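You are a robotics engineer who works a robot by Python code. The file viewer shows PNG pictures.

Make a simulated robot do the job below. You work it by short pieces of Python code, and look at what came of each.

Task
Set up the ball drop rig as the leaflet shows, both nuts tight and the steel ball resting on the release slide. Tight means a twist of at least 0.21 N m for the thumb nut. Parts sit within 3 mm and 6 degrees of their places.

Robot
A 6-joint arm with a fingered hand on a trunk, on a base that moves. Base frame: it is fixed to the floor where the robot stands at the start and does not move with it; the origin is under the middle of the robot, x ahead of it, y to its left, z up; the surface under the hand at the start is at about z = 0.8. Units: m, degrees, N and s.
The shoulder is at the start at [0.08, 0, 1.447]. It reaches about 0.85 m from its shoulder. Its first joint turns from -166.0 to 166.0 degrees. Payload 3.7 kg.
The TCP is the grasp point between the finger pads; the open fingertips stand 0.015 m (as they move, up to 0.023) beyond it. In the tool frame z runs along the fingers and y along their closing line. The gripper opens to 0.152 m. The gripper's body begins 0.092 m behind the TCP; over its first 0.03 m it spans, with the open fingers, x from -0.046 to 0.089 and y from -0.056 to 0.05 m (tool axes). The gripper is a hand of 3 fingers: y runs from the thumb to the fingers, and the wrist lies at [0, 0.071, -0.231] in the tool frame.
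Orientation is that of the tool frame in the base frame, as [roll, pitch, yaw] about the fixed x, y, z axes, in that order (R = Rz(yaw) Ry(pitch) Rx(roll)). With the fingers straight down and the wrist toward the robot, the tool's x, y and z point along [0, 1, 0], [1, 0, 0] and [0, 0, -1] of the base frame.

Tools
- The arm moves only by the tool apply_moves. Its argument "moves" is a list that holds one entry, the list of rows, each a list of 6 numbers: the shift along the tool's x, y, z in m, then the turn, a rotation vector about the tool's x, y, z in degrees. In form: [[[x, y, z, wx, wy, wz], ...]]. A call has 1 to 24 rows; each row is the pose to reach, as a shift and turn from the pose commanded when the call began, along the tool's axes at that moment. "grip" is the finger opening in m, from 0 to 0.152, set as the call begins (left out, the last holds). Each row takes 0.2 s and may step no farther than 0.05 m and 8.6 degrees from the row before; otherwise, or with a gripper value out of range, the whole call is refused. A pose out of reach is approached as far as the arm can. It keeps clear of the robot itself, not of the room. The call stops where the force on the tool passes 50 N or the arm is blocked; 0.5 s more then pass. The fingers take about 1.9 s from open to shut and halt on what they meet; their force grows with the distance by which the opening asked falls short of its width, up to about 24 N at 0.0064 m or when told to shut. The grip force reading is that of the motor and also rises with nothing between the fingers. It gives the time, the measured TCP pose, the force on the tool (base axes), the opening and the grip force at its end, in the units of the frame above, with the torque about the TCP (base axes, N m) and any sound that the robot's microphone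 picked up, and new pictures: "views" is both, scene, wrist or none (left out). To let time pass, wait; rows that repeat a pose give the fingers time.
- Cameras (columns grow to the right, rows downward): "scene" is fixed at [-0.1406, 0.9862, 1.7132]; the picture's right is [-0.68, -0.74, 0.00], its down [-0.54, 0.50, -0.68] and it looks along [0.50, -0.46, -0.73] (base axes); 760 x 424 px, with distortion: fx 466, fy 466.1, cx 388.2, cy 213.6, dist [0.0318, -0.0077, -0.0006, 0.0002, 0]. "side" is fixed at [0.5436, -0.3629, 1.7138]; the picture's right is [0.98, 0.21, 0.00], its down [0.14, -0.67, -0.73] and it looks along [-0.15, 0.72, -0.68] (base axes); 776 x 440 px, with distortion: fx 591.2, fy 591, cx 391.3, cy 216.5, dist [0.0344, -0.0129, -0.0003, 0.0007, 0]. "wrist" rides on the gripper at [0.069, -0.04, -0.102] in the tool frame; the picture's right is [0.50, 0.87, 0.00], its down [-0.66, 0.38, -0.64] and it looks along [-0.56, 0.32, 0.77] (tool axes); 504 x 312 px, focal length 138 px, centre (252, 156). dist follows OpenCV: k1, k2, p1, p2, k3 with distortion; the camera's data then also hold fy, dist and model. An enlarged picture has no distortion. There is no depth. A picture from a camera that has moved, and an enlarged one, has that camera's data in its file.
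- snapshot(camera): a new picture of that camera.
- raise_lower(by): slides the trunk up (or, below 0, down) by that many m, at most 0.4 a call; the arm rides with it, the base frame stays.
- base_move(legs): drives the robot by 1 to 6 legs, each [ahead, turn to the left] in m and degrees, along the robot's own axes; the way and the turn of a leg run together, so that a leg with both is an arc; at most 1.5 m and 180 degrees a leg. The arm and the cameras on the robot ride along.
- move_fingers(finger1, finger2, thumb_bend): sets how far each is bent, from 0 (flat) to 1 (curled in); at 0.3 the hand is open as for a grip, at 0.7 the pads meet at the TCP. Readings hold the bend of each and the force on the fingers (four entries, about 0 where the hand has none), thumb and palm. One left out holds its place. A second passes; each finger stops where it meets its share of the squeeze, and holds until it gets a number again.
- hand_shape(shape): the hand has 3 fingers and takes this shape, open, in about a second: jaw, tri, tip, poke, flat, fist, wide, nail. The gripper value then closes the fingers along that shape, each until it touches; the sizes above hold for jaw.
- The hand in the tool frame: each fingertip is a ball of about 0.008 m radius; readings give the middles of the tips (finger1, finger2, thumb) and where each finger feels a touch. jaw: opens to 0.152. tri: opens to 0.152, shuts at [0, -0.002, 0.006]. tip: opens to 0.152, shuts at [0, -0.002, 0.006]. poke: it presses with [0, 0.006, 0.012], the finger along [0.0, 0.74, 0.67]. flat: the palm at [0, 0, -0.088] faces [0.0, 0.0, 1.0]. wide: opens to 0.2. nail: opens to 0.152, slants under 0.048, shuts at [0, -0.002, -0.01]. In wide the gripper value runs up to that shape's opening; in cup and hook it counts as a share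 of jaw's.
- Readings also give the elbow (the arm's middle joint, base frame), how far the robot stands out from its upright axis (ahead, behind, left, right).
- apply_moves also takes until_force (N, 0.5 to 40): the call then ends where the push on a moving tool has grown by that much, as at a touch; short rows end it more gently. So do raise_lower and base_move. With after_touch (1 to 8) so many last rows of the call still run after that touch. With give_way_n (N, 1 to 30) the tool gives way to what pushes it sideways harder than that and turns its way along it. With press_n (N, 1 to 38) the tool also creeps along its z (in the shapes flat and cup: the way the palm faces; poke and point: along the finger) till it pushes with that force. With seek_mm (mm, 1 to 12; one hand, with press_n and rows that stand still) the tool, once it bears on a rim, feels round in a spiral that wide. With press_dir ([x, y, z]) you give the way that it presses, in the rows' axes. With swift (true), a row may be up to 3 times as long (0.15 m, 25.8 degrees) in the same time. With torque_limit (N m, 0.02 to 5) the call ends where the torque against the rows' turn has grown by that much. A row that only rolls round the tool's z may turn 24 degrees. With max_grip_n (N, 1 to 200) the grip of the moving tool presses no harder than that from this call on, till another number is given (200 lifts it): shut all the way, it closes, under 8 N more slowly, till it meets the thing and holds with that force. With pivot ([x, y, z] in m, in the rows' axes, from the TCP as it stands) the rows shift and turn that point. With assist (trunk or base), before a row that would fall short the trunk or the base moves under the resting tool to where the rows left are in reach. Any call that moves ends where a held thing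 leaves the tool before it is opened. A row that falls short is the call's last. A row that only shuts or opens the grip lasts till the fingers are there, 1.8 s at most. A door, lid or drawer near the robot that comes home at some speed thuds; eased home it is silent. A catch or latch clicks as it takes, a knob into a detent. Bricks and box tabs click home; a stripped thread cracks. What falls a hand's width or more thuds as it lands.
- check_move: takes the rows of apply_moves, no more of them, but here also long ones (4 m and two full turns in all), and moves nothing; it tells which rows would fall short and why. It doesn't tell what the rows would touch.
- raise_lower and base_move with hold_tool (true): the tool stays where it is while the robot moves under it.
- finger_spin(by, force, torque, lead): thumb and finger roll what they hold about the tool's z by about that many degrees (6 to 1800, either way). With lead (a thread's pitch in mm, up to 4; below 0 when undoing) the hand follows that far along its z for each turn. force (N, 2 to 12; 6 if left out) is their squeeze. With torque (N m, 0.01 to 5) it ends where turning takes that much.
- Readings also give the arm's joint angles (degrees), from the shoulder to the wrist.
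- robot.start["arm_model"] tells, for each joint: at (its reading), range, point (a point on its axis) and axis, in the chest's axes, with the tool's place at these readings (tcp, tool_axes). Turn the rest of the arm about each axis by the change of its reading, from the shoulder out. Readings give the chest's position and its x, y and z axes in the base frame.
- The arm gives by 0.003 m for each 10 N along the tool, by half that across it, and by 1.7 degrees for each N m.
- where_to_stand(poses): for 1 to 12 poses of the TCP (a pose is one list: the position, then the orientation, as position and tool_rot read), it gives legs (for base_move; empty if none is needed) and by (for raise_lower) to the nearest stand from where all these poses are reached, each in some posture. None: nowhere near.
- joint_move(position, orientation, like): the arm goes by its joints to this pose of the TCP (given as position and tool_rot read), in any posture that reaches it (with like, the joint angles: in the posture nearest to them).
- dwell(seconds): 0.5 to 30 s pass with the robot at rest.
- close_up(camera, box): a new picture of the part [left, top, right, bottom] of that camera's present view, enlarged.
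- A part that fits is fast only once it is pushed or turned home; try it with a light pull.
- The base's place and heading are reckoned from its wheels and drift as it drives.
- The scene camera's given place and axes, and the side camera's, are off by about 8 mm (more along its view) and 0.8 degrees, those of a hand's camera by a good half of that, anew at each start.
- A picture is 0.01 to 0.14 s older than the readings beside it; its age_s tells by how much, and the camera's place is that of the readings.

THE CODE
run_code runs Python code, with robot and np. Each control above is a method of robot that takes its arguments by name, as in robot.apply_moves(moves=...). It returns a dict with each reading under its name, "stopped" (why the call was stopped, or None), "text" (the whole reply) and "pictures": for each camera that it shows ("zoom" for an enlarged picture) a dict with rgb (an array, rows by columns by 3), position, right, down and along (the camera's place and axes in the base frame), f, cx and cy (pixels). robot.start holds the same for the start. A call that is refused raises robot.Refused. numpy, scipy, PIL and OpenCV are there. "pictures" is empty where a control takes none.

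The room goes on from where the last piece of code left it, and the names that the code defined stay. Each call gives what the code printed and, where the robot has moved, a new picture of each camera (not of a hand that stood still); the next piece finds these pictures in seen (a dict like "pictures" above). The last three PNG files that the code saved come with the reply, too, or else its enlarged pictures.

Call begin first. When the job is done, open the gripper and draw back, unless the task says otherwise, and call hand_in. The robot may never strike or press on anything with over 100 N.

Request:
begin()

```text
The code runs in /workdir/runs/start0.
time: 0.0
position: [0.5112, -0.1546, 0.9229]
tool_rot: [-180.0, 0.0, 90.1]
wrist_force: [0.6, 1.1, 0.8]
wrist_torque: [0.02, -0.04, -0.01]
opening: 0.1519
grasp_force: 0.1
shape: jaw
bend: [0.3, 0.3, 0.3]
finger forces: [0.0, 0.1, 0.0, 0.0, 0.0, 0.0]
fingertips: [[0.0729, 0.0421, 0.0059], [-0.073, 0.042, 0.0057], [0.0002, -0.085, 0.0055]]
joint angles: [17.1, 48.3, 0.0, 28.6, -12.1, -115.2, -18.5]
elbow: [0.3474, -0.0821, 1.2469]
trunk travel left (down, up): [-0.808, 0.032]
robot x, y, heading: [-0.0033, -0.0014, -0.1]
stands out: [0.64, 0.268, 0.304, 0.304]
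chest position: [-0.0001, -0.0, 1.4477]
chest axes: [[1.0, 0.0, 0.0], [0.0, 1.0, 0.0001], [0.0, -0.0001, 1.0]]
at 0 s; pictures: scene, wrist, side
```

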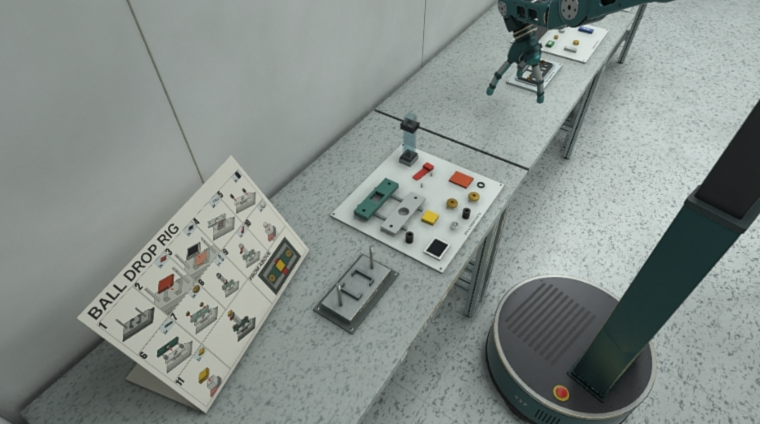

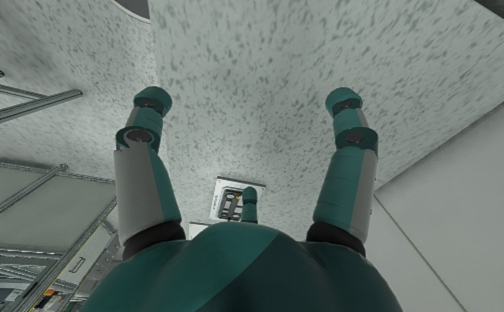

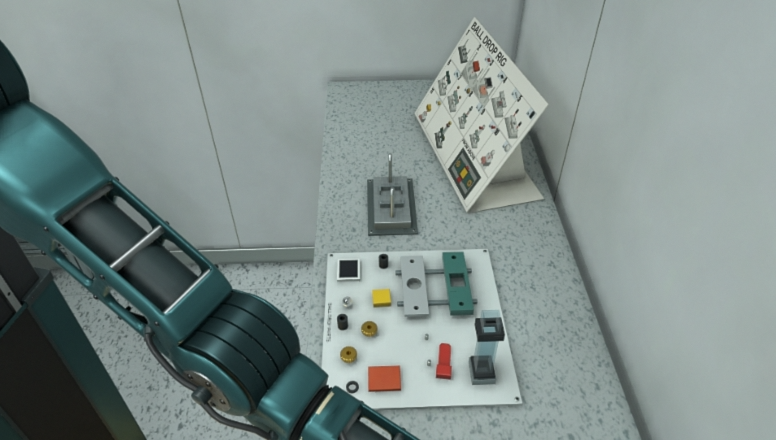

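```python
import numpy as np, cv2
from PIL import Image
print(robot.start.keys())
print(robot.start['arm_model'])
r = robot.close_up(camera='scene', box=[70,150,320,420])
print(r['text'])
p=r['pictures']['zoom']
print({k:(v if k!='rgb' else v.shape) for k,v in p.items()})
Image.fromarray(p['rgb']).save('leaf.png')
```

```text
dict_keys(['stopped', 'text', 'time', 'position', 'tool_rot', 'wrist_force', 'wrist_torque', 'opening', 'grasp_force', 'shape', 'bend', 'finger forces', 'fingertips', 'joint angles', 'elbow', 'trunk travel left (down, up)', 'robot x, y, heading', 'stands out', 'chest position', 'chest axes', 'pictures', 'arm_model'])
{'at': [17.12, 48.32, 0.0, 28.61, -12.07, -115.17, -18.48], 'range': [[-164.0, 164.0], [-66.0, 124.0], [0.0, 0.0], [2.0, 147.0], [-164.0, 164.0], [-115.0, 55.0], [-172.0, 172.0]], 'point': [[0.0799, 0.0001, 0.0983], [0.0799, 0.0001, 0.0001], [0.153, -0.0224, -0.068], [0.3459, -0.0818, -0.2007], [0.4162, -0.1035, -0.2537], [0.5819, -0.1545, -0.294], [0.5369, -0.1545, -0.3476]], 'axis': [[0.0, -0.0001, -1.0], [-0.2944, -0.9557, 0.0], [0.0, 0.0, 0.0], [-0.2944, -0.9557, 0.0], [0.931, -0.2868, -0.226], [-0.2427, -0.9485, 0.2037], [-0.6428, 0.0, -0.7661]], 'slides': [False, False, False, False, False, False, False], 'tcp': [0.5112, -0.1545, -0.5245], 'tool_axes': [[-0.0001, 1.0, 0.0], [1.0, 0.0001, 0.0], [0.0, 0.0, -1.0]]}
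1.57 times; it has an f, cx and cy of its own
{'position': array([-0.1406,  0.9862,  1.7132]), 'right': array([-0.6759, -0.737 ,  0.    ]), 'down': array([-0.54  ,  0.4952, -0.6805]), 'along': array([ 0.5015, -0.4599, -0.7327]), 'f': 731.0, 'cx': 602.9, 'cy': 99.4, 'age_s': 0.094, 'rgb': (422, 760, 3)}
at 0 s; pictures: leaf.png
```

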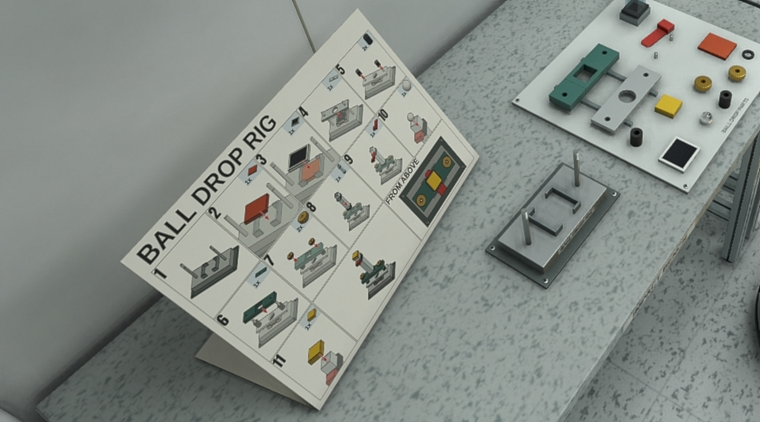

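```python
def ray(p,u,v):
    d=p['along']+p['right']*(u-p['cx'])/p['f']+p['down']*(v-p['cy'])/p['f']
    return d/np.linalg.norm(d)
def proj(p,X):
    X=np.asarray(X,float)-p['position']
    z=X@p['along']
    return np.stack([p['cx']+p['f']*(X@p['right'])/z, p['cy']+p['f']*(X@p['down'])/z],-1)
def hitz(p,u,v,z):
    d=ray(p,u,v); t=(z-p['position'][2])/d[2]
    return p['position']+t*d
p0=p
tiles=[]
for x in (70,190):
    for y in (150,215,280,345):
        r=robot.close_up(camera='scene',box=[x,y,x+126,y+70])
        tiles.append(r['pictures']['zoom'])
print(r['text'], tiles[0]['rgb'].shape, tiles[0]['f'])
corn=[(121,262),(358,9),(480,158),(320,409)]
dirs=[ray(p0,*c) for c in corn]
W,H=2000,1400
# homography from canvas to dirs
src=np.float32([[0,0],[W,0],[W,H],[0,H]])
Hm=cv2.getPerspectiveTransform(src,np.float32(corn))
uu,vv=np.meshgrid(np.arange(W),np.arange(H))
q=np.stack([uu,vv,np.ones_like(uu)],-1)@Hm.T
q=q[...,:2]/q[...,2:]
D=p0['along']+p0['right']*((q[...,0:1]-p0['cx'])/p0['f'])+p0['down']*((q[...,1:2]-p0['cy'])/p0['f'])
out=np.zeros((H,W,3),np.uint8)
for t in tiles:
    uv=proj(t,D+t['position']).astype(np.float32)
    h,w=t['rgb'].shape[:2]
    m=(uv[...,0]>1)&(uv[...,0]<w-2)&(uv[...,1]>1)&(uv[...,1]<h-2)
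    im=cv2.remap(t['rgb'],uv[...,0],uv[...,1],cv2.INTER_CUBIC)
    out[m]=im[m]
Image.fromarray(out).save('leaf_rect.png')
leaf=out
```

```text
6.04 times; it has an f, cx and cy of its own (422, 760, 3) 2821.3
at 0 s; pictures: leaf_rect.png
```

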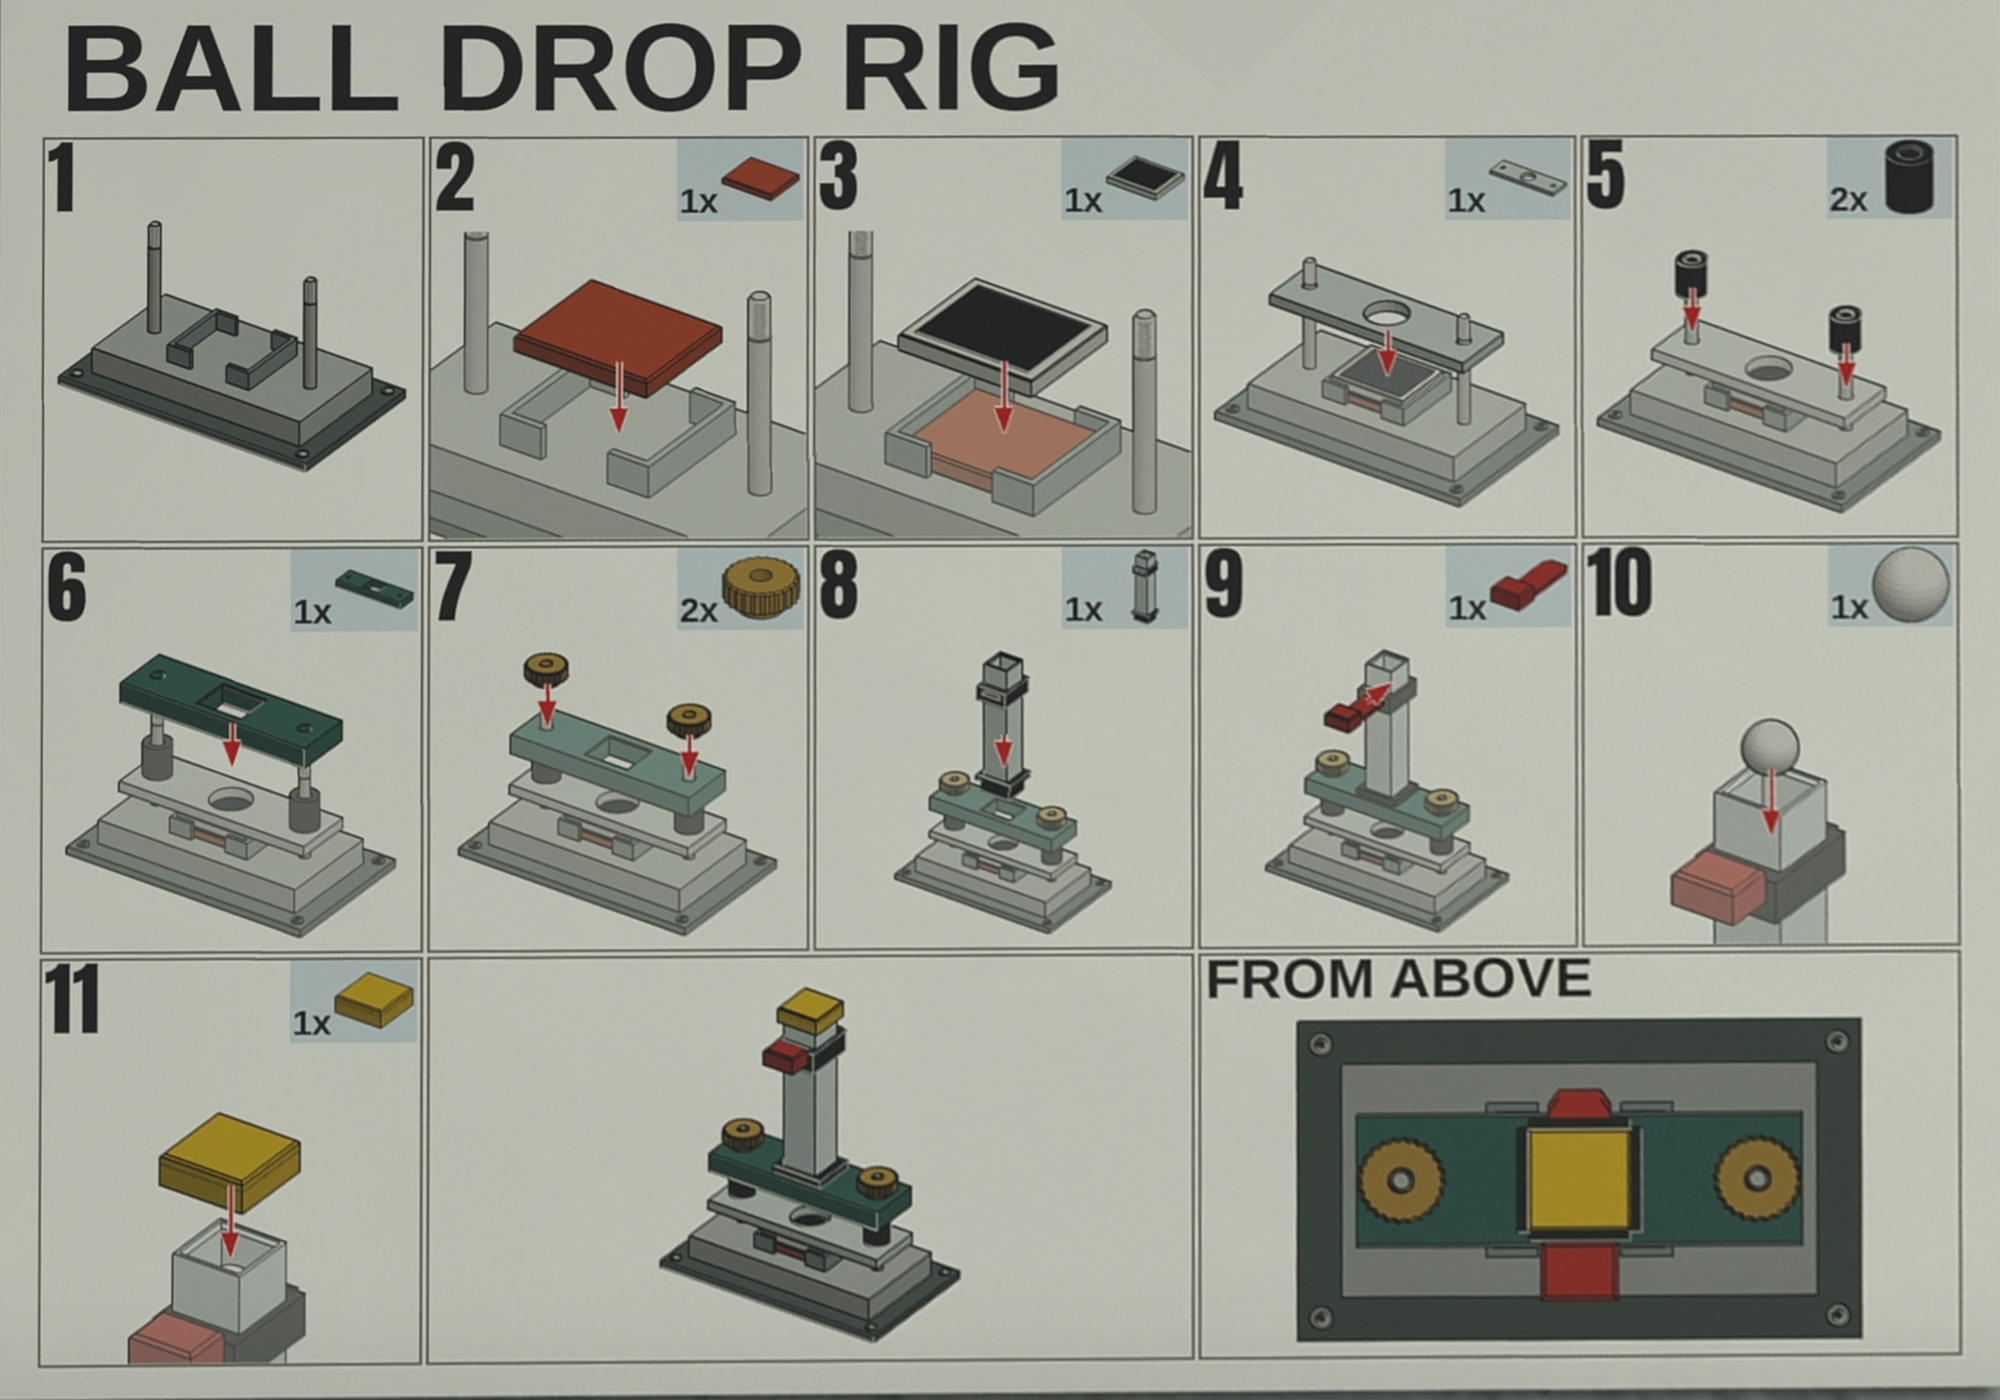

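```python
def zoom(cam,box):
    return robot.close_up(camera=cam,box=[float(b) for b in box])['pictures']['zoom']
def mosaic(cam,box,scale=6):
    """undistorted virtual camera, with the camera's axes; box in (approx) original px"""
    base=robot.start['pictures'][cam]
    Hh,Ww=base['rgb'].shape[:2]
    tw,th=Ww/scale,Hh/scale
    x0,y0,x1,y1=box
    nx=int(np.ceil((x1-x0+8)/(tw-8))); ny=int(np.ceil((y1-y0+8)/(th-8)))
    ts=[]
    for i in range(nx):
        for j in range(ny):
            a=min(max(x0-5+i*(tw-8),0),Ww-tw); b=min(max(y0-5+j*(th-8),0),Hh-th)
            ts.append(zoom(cam,[a,b,a+tw,b+th]))
    t=ts[0]
    v=dict(position=t['position'],right=t['right'],down=t['down'],along=t['along'],f=base['f']*scale,cx=(base['cx']-x0)*scale,cy=(base['cy']-y0)*scale)
    W=int((x1-x0)*scale);H=int((y1-y0)*scale)
    out=np.zeros((H,W,3),np.uint8)
    uu,vv=np.meshgrid(np.arange(W),np.arange(H))
    for t in ts:
        u=((uu-v['cx'])/v['f']*t['f']+t['cx']).astype(np.float32)
        w_=((vv-v['cy'])/v['f']*t['f']+t['cy']).astype(np.float32)
        h,w=t['rgb'].shape[:2]
        m=(u>1)&(u<w-2)&(w_>1)&(w_<h-2)
        im=cv2.remap(t['rgb'],u,w_,cv2.INTER_CUBIC)
        out[m]=im[m]
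    v['rgb']=out
    return v
def save(p,name):
    Image.fromarray(p['rgb'] if isinstance(p,dict) else p).save(name)
A0=mosaic('side',[315,240,530,415]); save(A0,'a.png')
B0=mosaic('scene',[305,105,515,340]); save(B0,'b.png')
A1=mosaic('side',[335,140,455,245]); save(A1,'c.png')
```

```text
at 0 s; pictures: a.png, b.png, c.png
```

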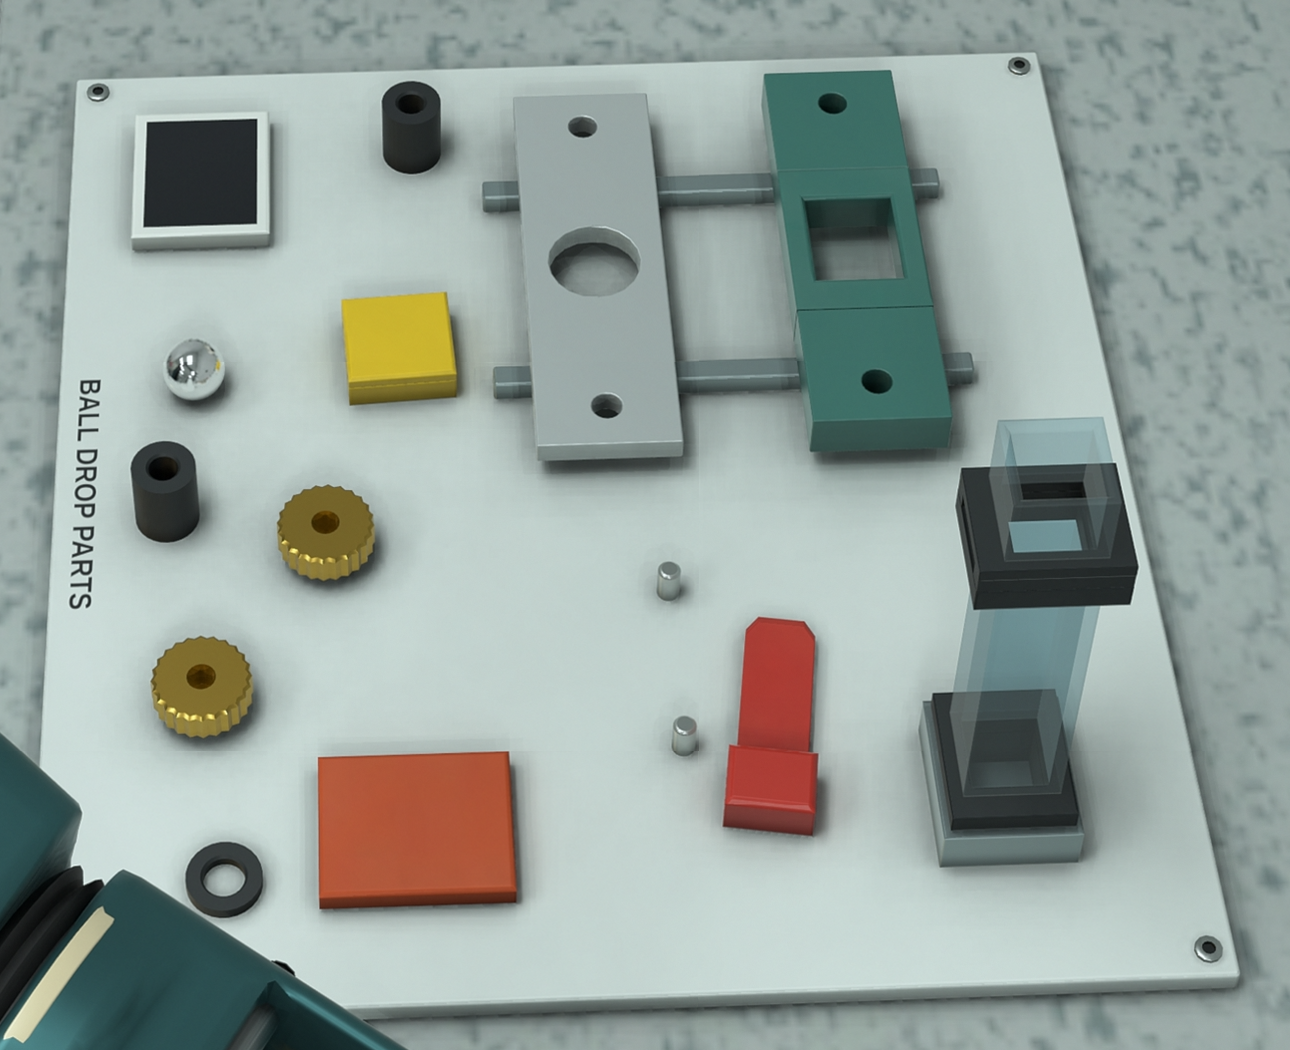

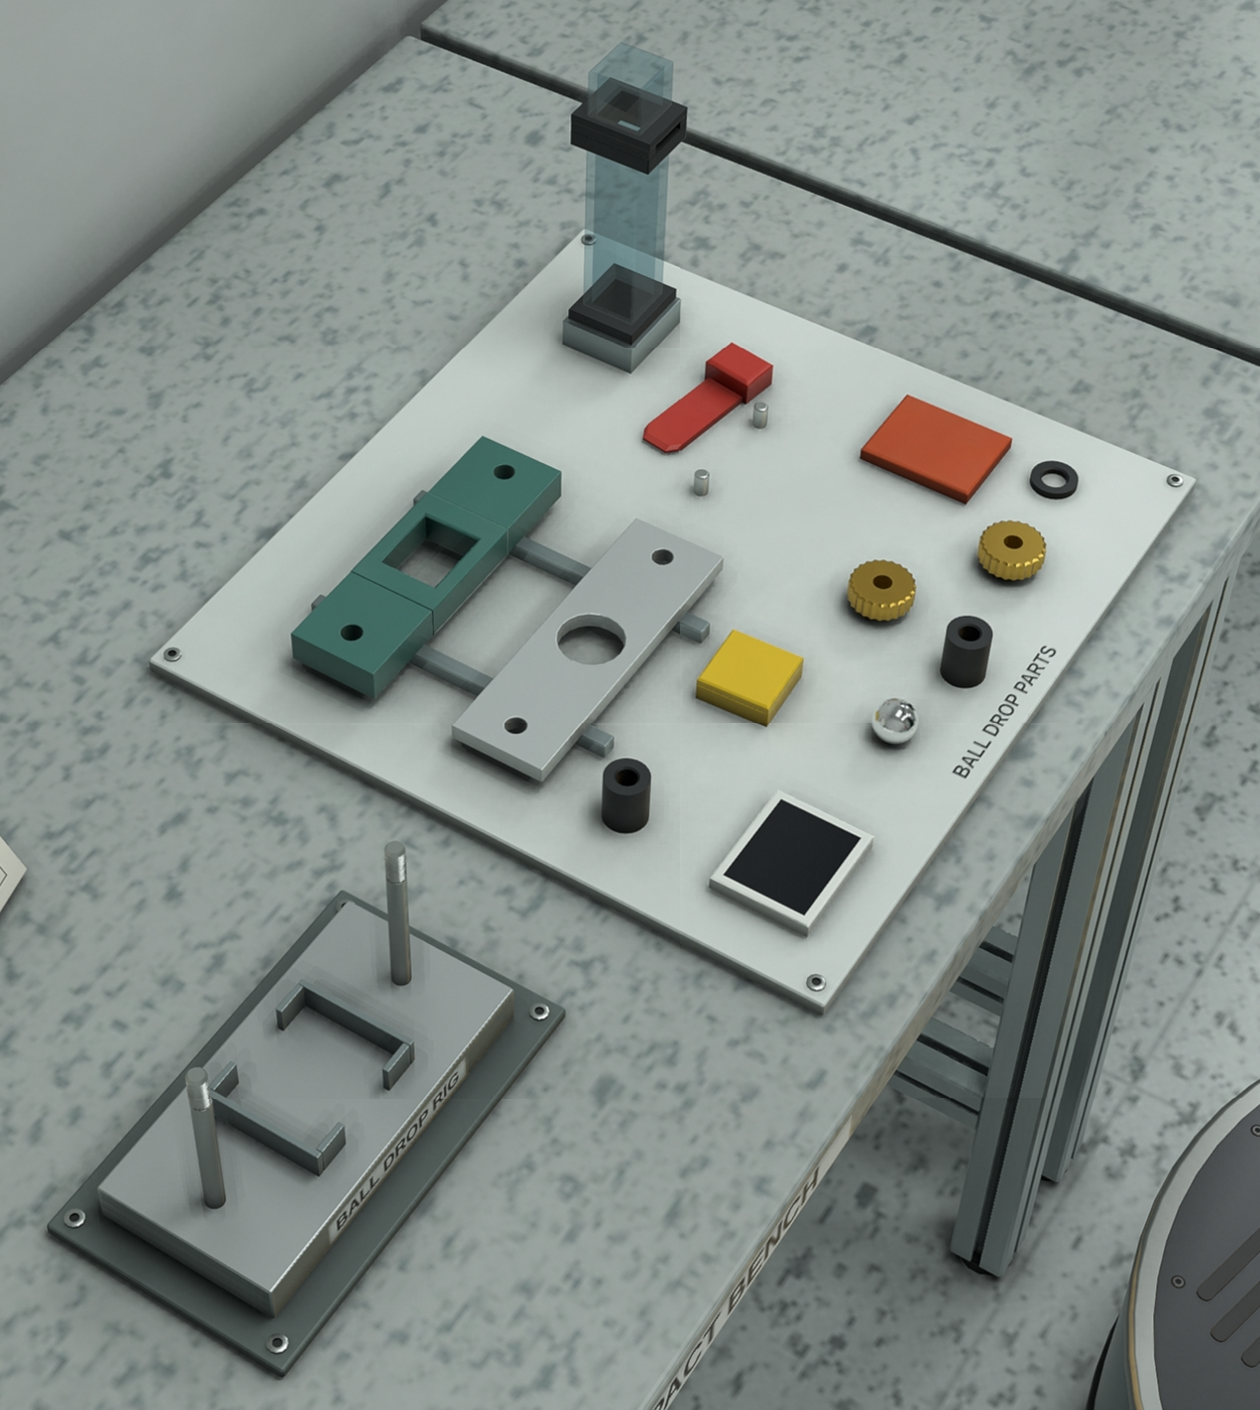

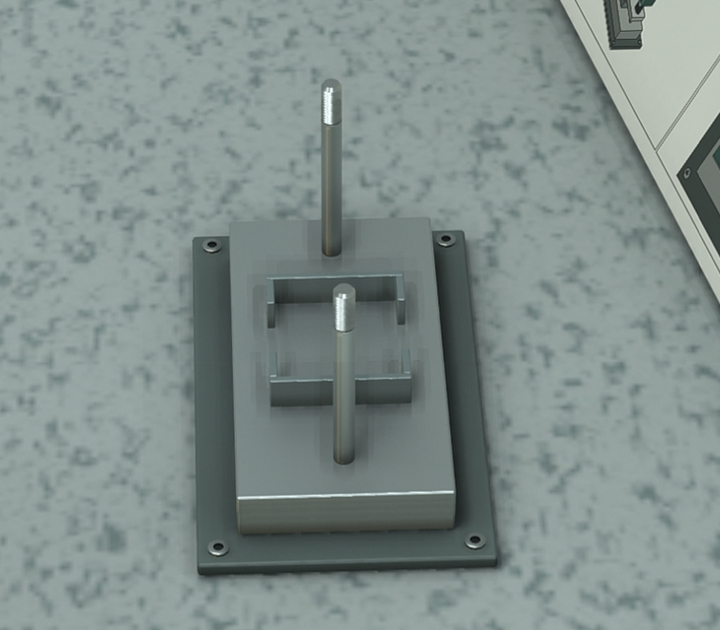

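```python
def tri(*obs):
    A=np.zeros((3,3));b=np.zeros(3);L=[]
    for p,(u,v) in obs:
        d=ray(p,u,v);M=np.eye(3)-np.outer(d,d);A+=M;b+=M@p['position'];L.append((M,p['position']))
    X=np.linalg.solve(A,b)
    return X,max(np.linalg.norm(M@(X-c)) for M,c in L)
np.set_printoptions(precision=4,suppress=True,linewidth=150)
M0={
'scr_NL':((A0,(98,92)),(B0,(816,982))),
'scr_FL':((A0,(1019,65)),(B0,(172,653))),
'scr_FR':((A0,(1209,948)),(B0,(588,239))),
'plate_hL':((A0,(582.5,126.5)),(B0,(515.5,725))),
'plate_hR':((A0,(606.5,405)),(B0,(662,556.5))),
'plate_c':((A0,(594,261)),(B0,(590.5,639))),
'br_hL':((A0,(832,103)),(B0,(352,632))),
'br_hR':((A0,(877,381)),(B0,(504,471.5))),
'sp1':((A0,(411,103)),(B0,(626.5,777))),
'sp2':((A0,(163,467)),(B0,(969,633))),
'nut1':((A0,(325,522)),(B0,(882.5,582))),
'nut2':((A0,(201,676)),(B0,(1013,541.5))),
'ball':((A0,(194,369)),(B0,(895,721))),
'pad1':((A0,(318,757)),(B0,(966,496))),
'pad2':((A0,(509,752)),(B0,(861,452))),
'pad3':((A0,(516,891)),(B0,(907,395))),
'pad4':((A0,(319,896)),(B0,(1012,438))),
'spec1':((A0,(135,114)),(B0,(808,924))),
'spec2':((A0,(269,112)),(B0,(709,879))),
'spec3':((A0,(270,233)),(B0,(779,790))),
'spec4':((A0,(132,237)),(B0,(874,836))),
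'cap1':((A0,(342,299)),(B0,(768,708))),
'cap2':((A0,(447,293)),(B0,(696,679))),
'cap3':((A0,(456,370)),(B0,(734,630))),
'cap4':((A0,(349,377)),(B0,(803,659))),
'studL':((A1,(331,87)),(B0,(196,1075))),
'studR':((A1,(344,291)),(B0,(395,849))),
'studLb':((A1,(331.5,250)),(B0,(214,1200))),
'studRb':((A1,(344.5,456)),(B0,(401,978))),
'bs1':((A1,(211,245)),(B0,(277,1343))),
'bs2':((A1,(446,239)),(B0,(74,1217))),
'bs3':((A1,(218,547)),(B0,(540,1011))),
'blk1':((A1,(230,221)),(B0,(273,1292))),
'blk2':((A1,(429,218)),(B0,(98,1191))),
'blk3':((A1,(238,497)),(B0,(514,993))),
'tube1':((A0,(997,420)),(B0,(645,85))),
'tube2':((A0,(1103,418)),(B0,(588,64))),
'col1':((A0,(961,467)),(B0,(650,145))),
'col3':((A0,(1138,567)),(B0,(613,76))),
'col4':((A0,(977,571)),(B0,(688,105))),
}
for k,o in M0.items():
    X,e=tri(*o);print(k,X,round(e*1000,1))
```

```text
scr_NL [0.2502 0.4458 0.8132] 9.5
scr_FL [0.5612 0.5267 0.8146] 8.4
scr_FR [0.6464 0.1942 0.8142] 7.7
plate_hL [0.4197 0.4521 0.8288] 9.0
plate_hR [0.4492 0.3362 0.8288] 8.8
plate_c [0.4345 0.3942 0.8285] 8.9
br_hL [0.501  0.4733 0.837 ] 8.6
br_hR [0.5309 0.3573 0.8369] 8.4
sp1 [0.3626 0.4425 0.8373] 9.2
sp2 [0.322  0.2766 0.8372] 9.0
nut1 [0.3733 0.274  0.8277] 8.8
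nut2 [0.351  0.2119 0.828 ] 8.7
ball [0.3173 0.327  0.8224] 8.9
pad1 [0.3896 0.1979 0.8195] 8.7
pad2 [0.443  0.2116 0.8188] 8.2
pad3 [0.4542 0.167  0.8199] 8.3
pad4 [0.4006 0.1532 0.8205] 8.4
spec1 [0.2683 0.4319 0.8209] 9.7
spec2 [0.3121 0.4442 0.8192] 9.3
spec3 [0.3257 0.3898 0.8199] 8.5
spec4 [0.282  0.3784 0.82  ] 9.1
cap1 [0.3572 0.3635 0.8249] 9.0
cap2 [0.3898 0.374  0.8243] 9.0
cap3 [0.3991 0.3421 0.8253] 8.3
cap4 [0.3667 0.3322 0.8253] 8.6
studL [0.3231 0.6899 0.9099] 9.8
studR [0.3526 0.5744 0.9096] 9.4
studLb [0.3232 0.6897 0.8302] 9.7
studRb [0.3527 0.5743 0.8302] 9.1
bs1 [0.2713 0.7037 0.8123] 10.0
bs2 [0.3618 0.7268 0.813 ] 9.5
bs3 [0.3142 0.5358 0.812 ] 9.4
blk1 [0.28   0.6979 0.8304] 9.2
blk2 [0.3558 0.7185 0.8291] 9.1
blk3 [0.3191 0.5459 0.8286] 8.9
tube1 [0.5663 0.2404 0.9728] 8.3
tube2 [0.5941 0.248  0.9724] 9.0
col1 [0.5588 0.2436 0.9462] 7.9
col3 [0.6073 0.2203 0.9467] 7.5
col4 [0.567  0.2105 0.9469] 8.5
at 0 s; pictures: none, as the robot has not moved
```

```python
from scipy.spatial.transform import Rotation as Rot
Z=[0,0,0,0,0,0]
for sh in ['jaw','tri','tip','nail']:
    r=robot.hand_shape(shape=sh)
    print(sh,r['opening'],r['fingertips'])
    for g in [0.08,0.06,0.045,0.03,0.015]:
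        r=robot.apply_moves(moves=[[Z]],grip=g)
        print('  ',g,r['time'],r['opening'],r['fingertips'],r['bend'])
print(r['text'])
```

```text
jaw 0.1519 [[0.0729, 0.0421, 0.0059], [-0.073, 0.042, 0.0057], [0.0002, -0.085, 0.0055]]
   0.08 3.0 0.0784 [[0.0406, 0.0237, 0.0055], [-0.0413, 0.0247, 0.0056], [0.0002, -0.0475, 0.006]] [0.5, 0.5, 0.49]
   0.06 4.3 0.0588 [[0.0325, 0.0194, 0.0067], [-0.0325, 0.0189, 0.0062], [0.0004, -0.0381, 0.0061]] [0.55, 0.55, 0.54]
   0.045 5.4 0.0429 [[0.0229, 0.0125, 0.0051], [-0.023, 0.0124, 0.0052], [0.0, -0.0282, 0.0051]] [0.61, 0.61, 0.59]
   0.03 6.5 0.0289 [[0.0147, 0.0092, 0.0044], [-0.0149, 0.0094, 0.0045], [-0.0005, -0.0195, 0.0045]] [0.66, 0.66, 0.63]
   0.015 7.7 0.0146 [[0.0122, 0.0066, 0.0045], [-0.0125, 0.0061, 0.005], [0.0001, -0.0152, 0.0056]] [0.67, 0.67, 0.66]
tri 0.1419 [[0.0711, 0.0406, 0.0066], [-0.0709, 0.0409, 0.0073], [0.0001, -0.0835, 0.0066]]
   0.08 10.7 0.0797 [[0.0411, 0.0239, 0.0059], [-0.0406, 0.0239, 0.006], [0.0, -0.0482, 0.0055]] [0.49, 0.49, 0.49]
   0.06 11.8 0.0566 [[0.0288, 0.0167, 0.0054], [-0.0291, 0.0171, 0.0044], [-0.0006, -0.0346, 0.005]] [0.57, 0.57, 0.55]
   0.045 13.1 0.0442 [[0.0259, 0.014, 0.006], [-0.025, 0.0149, 0.0059], [-0.0003, -0.0293, 0.0054]] [0.59, 0.59, 0.58]
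   0.03 14.4 0.0293 [[0.0191, 0.0114, 0.0061], [-0.0188, 0.0112, 0.0057], [0.0001, -0.0221, 0.0055]] [0.63, 0.63, 0.63]
   0.015 15.9 0.0139 [[0.0123, 0.0069, 0.0061], [-0.0129, 0.0078, 0.006], [-0.0004, -0.0148, 0.0062]] [0.67, 0.67, 0.66]
tip 0.1433 [[0.072, 0.04, 0.0072], [-0.072, 0.0414, 0.0069], [0.0004, -0.0834, 0.0072]]
   0.08 18.7 0.0773 [[0.0398, 0.0228, 0.0065], [-0.0386, 0.0225, 0.0061], [0.0006, -0.0487, 0.0062]] [0.51, 0.51, 0.49]
   0.06 19.9 0.0576 [[0.0308, 0.0178, 0.0056], [-0.0321, 0.0188, 0.006], [-0.0006, -0.0364, 0.0054]] [0.55, 0.55, 0.55]
   0.045 20.8 0.0442 [[0.0239, 0.0144, 0.0048], [-0.0242, 0.014, 0.0053], [-0.0003, -0.0297, 0.0056]] [0.6, 0.6, 0.58]
   0.03 21.9 0.0298 [[0.0176, 0.0095, 0.0054], [-0.0172, 0.0096, 0.0051], [0.0005, -0.0218, 0.0065]] [0.64, 0.64, 0.62]
   0.015 23.3 0.0155 [[0.0125, 0.0068, 0.005], [-0.0121, 0.0066, 0.0048], [0.0004, -0.0136, 0.0054]] [0.68, 0.68, 0.66]
nail 0.1426 [[0.0722, 0.0409, 0.0075], [-0.072, 0.0401, 0.0072], [0.001, -0.0833, 0.0071]]
   0.08 26.4 0.0795 [[0.0421, 0.0242, 0.0062], [-0.0405, 0.0241, 0.0057], [0.0003, -0.0494, 0.0053]] [0.49, 0.49, 0.49]
   0.06 27.9 0.0587 [[0.0309, 0.018, -0.0011], [-0.0306, 0.0178, -0.001], [0.0009, -0.037, -0.0025]] [0.58, 0.58, 0.47]
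   0.045 29.2 0.0422 [[0.0246, 0.0144, -0.0106], [-0.0254, 0.0146, -0.0103], [0.0005, -0.0315, -0.0108]] [0.64, 0.64, 0.49]
   0.03 30.4 0.0282 [[0.017, 0.0094, -0.0114], [-0.017, 0.009, -0.0115], [0.0008, -0.0221, -0.011]] [0.71, 0.71, 0.54]
   0.015 31.8 0.0122 [[0.0088, 0.0044, -0.0123], [-0.0091, 0.005, -0.0127], [0.0002, -0.0131, -0.0123]] [0.75, 0.75, 0.59]
time: 31.8
position: [0.5112, -0.1546, 0.9229]
tool_rot: [-180.0, 0.0, 90.1]
wrist_force: [0.5, -0.1, 0.0]
mean force: [-0.17, 0.3, 0.05]
wrist_torque: [-0.02, -0.02, 0.02]
opening: 0.0122
grasp_force: 0.2
shape: nail
bend: [0.75, 0.75, 0.59]
finger forces: [0.0, 0.0, 0.0, 0.0, 0.0, 0.1]
fingertips: [[0.0088, 0.0044, -0.0123], [-0.0091, 0.005, -0.0127], [0.0002, -0.0131, -0.0123]]
joint angles: [17.1, 48.3, 0.0, 28.6, -12.1, -115.2, -18.5]
elbow: [0.3474, -0.0821, 1.2469]
joints allow a turn about the tool's z of: [190.0, -150.0]
trunk travel left (down, up): [-0.808, 0.032]
robot x, y, heading: [-0.0033, -0.0014, -0.1]
stands out: [0.64, 0.268, 0.304, 0.304]
chest position: [-0.0001, -0.0, 1.4477]
chest axes: [[1.0, 0.0, -0.0001], [0.0, 1.0, 0.0001], [0.0001, -0.0001, 1.0]]
at 32 s; pictures: scene, wrist, side
```

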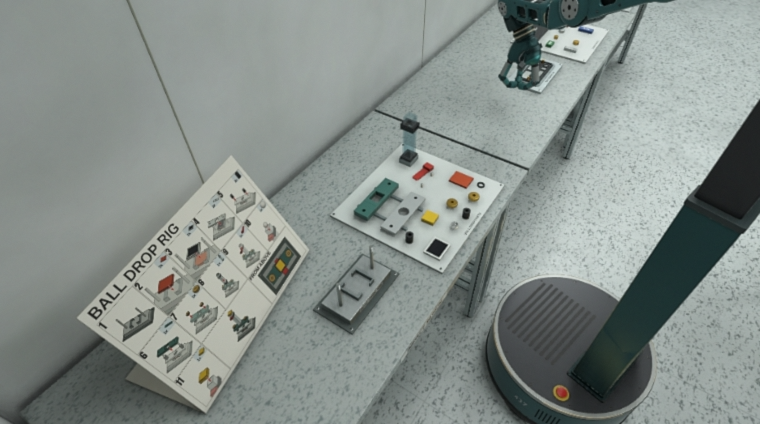

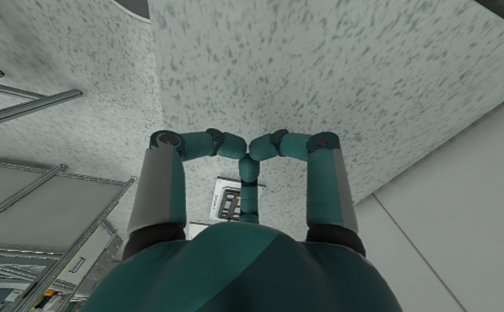

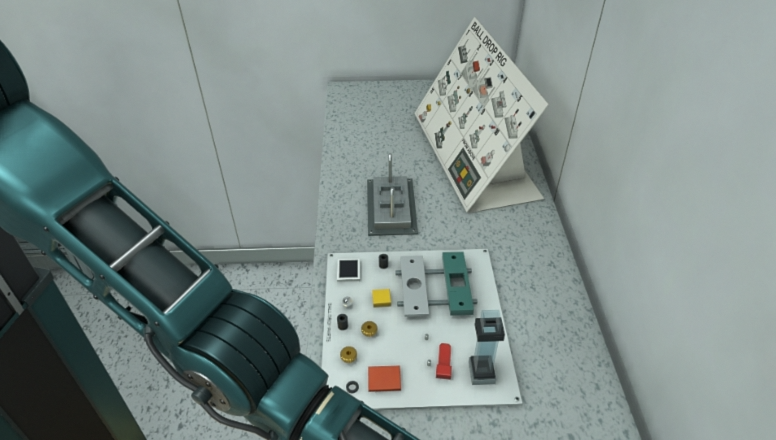

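```python
from scipy.optimize import least_squares
am=robot.start['arm_model']
q0=np.array(am['at']);PT=np.array(am['point']);AX=np.array(am['axis']);RG=np.array(am['range'])
T0=np.eye(4);T0[:3,:3]=np.array(am['tool_axes']).T;T0[:3,3]=am['tcp']
def fk(q,chest=(0,0,1.4477),links=False):
    T=np.eye(4);T[:3,3]=chest;pts=[]
    for i in range(7):
        pts.append(T[:3,:3]@PT[i]+T[:3,3])
        if i==2: continue
        R=Rot.from_rotvec(AX[i]/np.linalg.norm(AX[i])*np.radians(q[i]-q0[i])).as_matrix()
        E=np.eye(4);E[:3,:3]=R;E[:3,3]=PT[i]-R@PT[i]
        T=T@E
    T=T@T0
    return (T,np.array(pts)) if links else T
def Rdown(yaw):
    return Rot.from_euler('xyz',[180,0,yaw],degrees=True).as_matrix()
IDX=[0,1,3,4,5,6]
def ik(pos,R,qi,chest=(0,0,1.4477)):
    def f(x):
        q=np.zeros(7);q[IDX]=x;T=fk(q,chest)
        return np.r_[(T[:3,3]-pos)*1000,Rot.from_matrix(T[:3,:3]@R.T).as_rotvec()*300]
    lo=RG[IDX,0]-0.3;hi=RG[IDX,1]+0.3
    s=least_squares(f,np.clip(np.array(qi)[IDX],lo+0.01,hi-0.01),bounds=(lo,hi),max_nfev=60)
    q=np.zeros(7);q[IDX]=s.x
    return q,np.linalg.norm(s.fun)
for name,pos in [('pad',(0.42,0.18,0.82)),('rig',(0.338,0.632,0.84)),('rigtop',(0.338,0.632,1.05))]:
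  for cz in (1.4477,1.35):
    print(name,cz)
    for rng in (range(90,300,30),range(60,-120,-30)):
        q=q0.copy();q[0]=-np.degrees(np.arctan2(pos[1],pos[0]-0.08))
        for yaw in rng:
            q,e=ik(np.array(pos),Rdown(yaw),q,(0,0,cz));print('  ',yaw,np.round(q),round(e,1))
```

```text
pad 1.4477
   90 [ -24.   34.    0.   32.   15. -104.   22.] 0.0
   120 [ -28.   38.    0.   25.   -1. -103.   -2.] 0.0
   150 [ -33.   33.    0.   34.  -18. -104.  -26.] 0.0
   180 [-36.  26.   0.  48. -32. -99. -52.] 0.0
   210 [-38.  18.   0.  61. -40. -87. -77.] 0.0
   240 [ -38.   11.    0.   72.  -39.  -70. -103.] 0.0
   270 [ -34.    5.    0.   79.  -27.  -53. -136.] 0.0
   60 [ -20.   27.    0.   46.   30. -100.   48.] 0.0
   30 [-18.  19.   0.  60.  39. -89.  73.] 0.0
   0 [-18.  12.   0.  71.  40. -73.  99.] 0.0
   -30 [-21.   6.   0.  78.  29. -55. 130.] 0.0
   -60 [-26.   4.   0.  81.   6. -45. 172.] 8.5
   -90 [-12.   1.   0.  77.  17. -36. 172.] 113.8
pad 1.35
   90 [ -24.   41.    0.   34.   17. -115.   26.] 48.4
   120 [ -28.   46.    0.   25.   -1. -115.   -2.] 47.2
   150 [ -32.   39.    0.   38.  -19. -115.  -31.] 48.0
   180 [ -36.   22.    0.   74.  -36. -115.  -65.] 17.7
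   210 [ -38.   16.    0.   86.  -41. -104.  -91.] 0.0
   240 [ -38.    9.    0.   95.  -37.  -87. -116.] 0.0
   270 [ -34.    5.    0.  101.  -22.  -72. -146.] 0.0
   60 [ -21.   24.    0.   70.   34. -115.   61.] 25.0
   30 [ -18.   16.    0.   85.   41. -107.   88.] 0.0
   0 [-18.  10.   0.  94.  38. -90. 113.] 0.0
   -30 [-21.   5.   0. 101.  25. -74. 141.] 0.0
   -60 [-25.   3.   0. 103.   6. -66. 172.] 15.3
   -90 [-10.  -2.   0. 103.  14. -58. 172.] 130.5
rig 1.4477
   90 [-63.  54.   0.  13.  35. -73.  50.] 162.9
   120 [-65.  55.   0.  13.  21. -83.  29.] 180.1
   150 [-67.  55.   0.  13.   5. -88.   6.] 188.3
   180 [-70.  55.   0.  13. -13. -87. -17.] 185.6
   210 [-72.  54.   0.  14. -29. -79. -39.] 172.7
   240 [-73.  53.   0.  13. -41. -66. -60.] 152.6
   270 [-72.  52.   0.  14. -48. -50. -80.] 130.1
   60 [-63.  53.   0.  13.  45. -58.  70.] 140.9
   30 [-64.  51.   0.  13.  49. -41.  92.] 119.4
   0 [-66.  51.   0.  13.  38. -23. 126.] 104.5
   -30 [-65.  52.   0.  10.  11. -13. 172.] 107.2
   -60 [-71.  51.   0.  13. 133.  32.  75.] 111.0
   -90 [-72.  52.   0.  13. 132.  50. 100.] 130.1
rig 1.35
   90 [-63.  61.   0.  13.  35. -81.  55.] 126.5
   120 [-65.  62.   0.  13.  22. -93.  32.] 145.4
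   150 [-67.  63.   0.  13.   5. -98.   7.] 154.4
   180 [-70.  62.   0.  13. -13. -96. -19.] 151.5
   210 [-72.  62.   0.  14. -29. -88. -43.] 137.3
   240 [-73.  61.   0.  14. -39. -74. -65.] 115.1
   270 [-73.  60.   0.  14. -44. -58. -87.] 90.0
   60 [-62.  60.   0.  13.  42. -66.  77.] 102.1
   30 [-63.  59.   0.  13.  43. -49. 101.] 78.0
   0 [-66.  58.   0.  13.  28. -32. 137.] 61.2
   -30 [-65.  61.   0.   6.  11. -21. 172.] 71.3
   -60 [-60.  58.   0.   2.  29.  -9. 172.] 157.7
   -90 [-73.  61.   0.  10. 135.  55.  94.] 90.4
rigtop 1.4477
   90 [-63.  70.   0.  13.  35. -91.  61.] 97.9
   120 [ -64.   71.    0.   13.   23. -103.   36.] 118.2
   150 [ -67.   71.    0.   13.    5. -109.    8.] 128.0
   180 [ -70.   71.    0.   13.  -14. -107.  -21.] 124.8
   210 [-72.  71.   0.  14. -29. -98. -48.] 109.5
   240 [-73.  70.   0.  13. -39. -84. -72.] 85.6
   270 [-73.  69.   0.  14. -41. -68. -95.] 58.5
   60 [-62.  69.   0.  13.  41. -76.  84.] 71.5
   30 [-63.  69.   0.  13.  38. -59. 109.] 45.4
   0 [-65.  68.   0.  13.  22. -44. 144.] 27.1
   -30 [-64.  73.   0.   2.  10. -31. 172.] 54.6
   -60 [-58.  68.   0.   2.  25. -23. 172.] 169.9
   -90 [-71.  73.   0.   2. 138.  55.  88.] 69.4
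rigtop 1.35
   90 [-63.  78.   0.  13.  36. -99.  66.] 84.7
   120 [ -64.   79.    0.   13.   24. -112.   39.] 106.0
   150 [ -67.   81.    0.    9.    5. -115.    8.] 116.6
   180 [ -70.   80.    0.   12.  -15. -115.  -24.] 113.0
   210 [ -72.   79.    0.   14.  -31. -107.  -52.] 96.9
   240 [-73.  78.   0.  13. -39. -92. -77.] 71.9
   270 [ -73.   78.    0.   14.  -39.  -76. -102.] 43.8
   60 [-62.  78.   0.  13.  40. -84.  90.] 57.3
   30 [-63.  78.   0.  13.  35. -67. 116.] 30.4
   0 [-65.  78.   0.  13.  19. -54. 149.] 11.6
   -30 [-64.  82.   0.   2.   9. -42. 172.] 56.3
   -60 [-57.  78.   0.   2.  21. -35. 172.] 185.0
   -90 [-55.  67.   0.   2.  46. -10. 172.] 299.1
at 32 s; pictures: none, as the robot has not moved
```

```python
for cz in (1.4477,1.478):
  for z in (0.82,0.92,1.0,1.08):
    for d in (0.30,0.36,0.42,0.48,0.54,0.60):
        s={}
        for rng in (range(90,271,15),range(90,-91,-15)):
            q=q0.copy();q[0]=0;q[1]=30;q[3]=50
            for yaw in rng:
                q,e=ik(np.array([0.08+d,0,z]),Rdown(yaw),q,(0,0,cz));s[yaw]=e
        print(cz,z,d,''.join('#' if s[y]<0.5 else '.' for y in sorted(s)))
```

```text
1.4477 0.82 0.3 .#########.....#########.
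1.4477 0.82 0.36 .#######################.
1.4477 0.82 0.42 ........#.......#........
1.4477 0.82 0.48 .........................
1.4477 0.82 0.54 .........................
1.4477 0.82 0.6 .........................
1.4477 0.92 0.3 .######...........######.
1.4477 0.92 0.36 .######...........######.
1.4477 0.92 0.42 .#######.........#######.
1.4477 0.92 0.48 .........................
1.4477 0.92 0.54 .....#.............#.....
1.4477 0.92 0.6 .........................
1.4477 1.0 0.3 .........................
1.4477 1.0 0.36 .........................
1.4477 1.0 0.42 .........................
1.4477 1.0 0.48 .........................
1.4477 1.0 0.54 .........................
1.4477 1.0 0.6 .........................
1.4477 1.08 0.3 .........................
1.4477 1.08 0.36 .........................
1.4477 1.08 0.42 .........................
1.4477 1.08 0.48 .........................
1.4477 1.08 0.54 .........................
1.4477 1.08 0.6 .........................
1.478 0.82 0.3 .#######################.
1.478 0.82 0.36 .#######################.
1.478 0.82 0.42 ......#...........#......
1.478 0.82 0.48 .........................
1.478 0.82 0.54 .........................
1.478 0.82 0.6 .........................
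1.478 0.92 0.3 .#######.........#######.
1.478 0.92 0.36 .#######.........#######.
1.478 0.92 0.42 .#########.....#########.
1.478 0.92 0.48 .........................
1.478 0.92 0.54 ....#...............#....
1.478 0.92 0.6 .........................
1.478 1.0 0.3 .........................
1.478 1.0 0.36 .........................
1.478 1.0 0.42 .........................
1.478 1.0 0.48 .........................
1.478 1.0 0.54 .........................
1.478 1.0 0.6 ...#.................#...
1.478 1.08 0.3 .........................
1.478 1.08 0.36 .........................
1.478 1.08 0.42 .........................
1.478 1.08 0.48 .........................
1.478 1.08 0.54 .........................
1.478 1.08 0.6 .........................
at 32 s; pictures: none, as the robot has not moved
```

```python
def rv(a,deg): return Rot.from_rotvec(a/np.linalg.norm(a)*np.radians(deg)).as_matrix()
SH=PT[1].copy();EL=PT[3].copy();WC=PT[5].copy()
wc_tool=T0[:3,:3].T@(WC-T0[:3,3])
L1=np.linalg.norm(EL-SH);L2=np.linalg.norm(WC-EL)
def elev(v): return np.degrees(np.arctan2(v[2],np.hypot(v[0],v[1])))
e1=elev(EL-SH);e2=elev(WC-EL);az0=np.degrees(np.arctan2((WC-SH)[1],(WC-SH)[0]))
a5=AX[4]/np.linalg.norm(AX[4]);a6=AX[5]/np.linalg.norm(AX[5]);a7=AX[6]/np.linalg.norm(AX[6])
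def sang(a,b,n):
    a=a-n*(a@n);b=b-n*(b@n);return np.degrees(np.arctan2(n@np.cross(a,b),a@b))
def wrap(a): return (a+180)%360-180
b0=sang(a5,a7,a6)
print(wc_tool,L1,L2,e1,e2,az0,b0)
def aik(pos,R,chest=(0,0,1.4477),heading=0):
    Rh=rv(np.array([0,0,1.]),-heading)
    pos=Rh@(np.asarray(pos)-chest);R=Rh@R
    w=pos+R@wc_tool-SH;D=np.linalg.norm(w)
    if D>=L1+L2: return []
    az=np.degrees(np.arctan2(w[1],w[0]))
    al=np.degrees(np.arccos((L1**2+D**2-L2**2)/(2*L1*D)));be=np.degrees(np.arccos((L2**2+D**2-L1**2)/(2*L2*D)))
    E1=elev(w)-al;E2=elev(w)+be
    q=np.zeros(7);q[0]=q0[0]-(az-az0);q[1]=q0[1]+(E1-e1);q[3]=q0[3]+(E2-E1)-(e2-e1)
    Ra=rv(AX[0],q[0]-q0[0])@rv(AX[1],q[1]-q0[1])@rv(AX[3],q[3]-q0[3])
    Rw=Ra.T@R@T0[:3,:3].T
    t=Rw@a7;b=np.degrees(np.arccos(np.clip(t@a5,-1,1)));out=[]
    for sg in (np.sign(b0),-np.sign(b0)):
        d6=sg*b-b0;d5=sang(rv(a6,d6)@a7,t,a5)
        R7=(rv(a5,d5)@rv(a6,d6)).T@Rw;d7=np.degrees(Rot.from_matrix(R7).as_rotvec()@a7)
        qq=q.copy();qq[4]=wrap(q0[4]+d5);qq[5]=q0[5]+d6;qq[6]=wrap(q0[6]+d7);out.append(qq)
    return out
def ok(q): return np.all(q[IDX]>=RG[IDX,0]-0.3)&np.all(q[IDX]<=RG[IDX,1]+0.3)
print(aik([0.5112,-0.1546,0.9229],Rdown(90)))
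print(aik([0.42,0.18,0.82],Rdown(210)))
for cz in (1.40,1.478):
  for z in (0.82,0.92,1.0,1.08):
    for d in (0.30,0.36,0.42,0.48,0.54,0.60):
        s=''
        for yaw in range(-90,271,10):
            S=aik([0.08+d,0,z],Rdown(yaw),(0,0,cz))
            s+='#' if S and ok(S[0]) else ('f' if S and ok(S[1]) else '.')
        print(cz,z,d,s)
```

```text
[-0.      0.0707 -0.2305] 0.34319710080360527 0.2639814008599848 -35.80910302637174 -20.697497782298203 -17.11716438713386 -115.16758453702272
[array([  17.1312,   48.4078,    0.    ,   28.3536,  -12.0572, -115.0039,  -18.4468]), array([ 17.1312,  48.4078,   0.    ,  28.3536, 167.9467, 114.9991, 161.5507])]
[array([-38.3492,  17.848 ,   0.    ,  61.4327, -39.5546, -87.0971, -76.7577]), array([-38.3492,  17.848 ,   0.    ,  61.4327, 140.4511,  87.0923, 103.2374])]
1.4 0.82 0.3 .###########.............###########.
1.4 0.82 0.36 .############...........############.
1.4 0.82 0.42 .###################################.
1.4 0.82 0.48 .#########.................#########.
1.4 0.82 0.54 .####...........................####.
1.4 0.82 0.6 .....................................
1.4 0.92 0.3 .########...................########.
1.4 0.92 0.36 .#########.................#########.
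1.4 0.92 0.42 .#########.................#########.
1.4 0.92 0.48 .############...........############.
1.4 0.92 0.54 .#########.................#########.
1.4 0.92 0.6 .####...........................####.
1.4 1.0 0.3 .#####.........................#####.
1.4 1.0 0.36 .######.......................######.
1.4 1.0 0.42 .#######.....................#######.
1.4 1.0 0.48 .#########.................#########.
1.4 1.0 0.54 .############...........############.
1.4 1.0 0.6 .#######.....................#######.
1.4 1.08 0.3 .....................................
1.4 1.08 0.36 .....................................
1.4 1.08 0.42 ..####.........................####..
1.4 1.08 0.48 ..######.....................######..
1.4 1.08 0.54 .#########.................#########.
1.4 1.08 0.6 .########...................########.
1.478 0.82 0.3 .###################################.
1.478 0.82 0.36 .###################################.
1.478 0.82 0.42 .#########.................#########.
1.478 0.82 0.48 .####...........................####.
1.478 0.82 0.54 .....................................
1.478 0.82 0.6 .....................................
1.478 0.92 0.3 .##########...............##########.
1.478 0.92 0.36 .###########.............###########.
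1.478 0.92 0.42 .#############.........#############.
1.478 0.92 0.48 .###########.............###########.
1.478 0.92 0.54 .######.......................######.
1.478 0.92 0.6 .....................................
1.478 1.0 0.3 .########...................########.
1.478 1.0 0.36 .########...................########.
1.478 1.0 0.42 .#########.................#########.
1.478 1.0 0.48 .###########.............###########.
1.478 1.0 0.54 .#########.................#########.
1.478 1.0 0.6 .####...........................####.
1.478 1.08 0.3 .#####.........................#####.
1.478 1.08 0.36 .######.......................######.
1.478 1.08 0.42 .#######.....................#######.
1.478 1.08 0.48 .#########.................#########.
1.478 1.08 0.54 .############...........############.
1.478 1.08 0.6 .#######.....................#######.
at 32 s; pictures: none, as the robot has not moved
```

```python
th=np.radians(14.3);U=np.array([np.cos(th),np.sin(th),0]);V=np.array([-np.sin(th),np.cos(th),0])
def uv(X): return np.array([X@U,X@V,X[2]])
for px,z in [((1255,515),0.8),((850,1120),0.8),((645,1405),0.8),((985,1272),0),((1052,1183),0),((1130,1290),0.25)]:
    print(px,uv(hitz(B0,*px,z)))
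C=mosaic('scene',[400,160,760,424],scale=3);save(C,'a.png')
for c in [(121,262),(358,9),(480,158),(320,409)]:
    print(c,uv(hitz(p0,*c,0.8)))
S0=robot.start['pictures']
print(uv(tri((S0['scene'],(232,156)),(S0['side'],(548,104)))[0]),uv(tri((S0['scene'],(78,317)),(S0['side'],(475,18)))[0]))
```

```text
(1255, 515) [0.3237 0.0146 0.8   ]
(850, 1120) [0.3233 0.4129 0.8   ]
(645, 1405) [0.3273 0.5589 0.8   ]
(985, 1272) [ 0.3748 -0.0343  0.    ]
(1052, 1183) [ 0.3671 -0.1249  0.    ]
(1130, 1290) [0.2589 0.0793 0.25  ]
(121, 262) [0.9698 0.9156 0.8   ]
(358, 9) [1.0963 0.3398 0.8   ]
(480, 158) [0.6652 0.4935 0.8   ]
(320, 409) [0.5783 0.9027 0.8   ]
[0.7965 0.5335 1.0693] [0.7074 0.939  1.0704]
at 32 s; pictures: a.png
```

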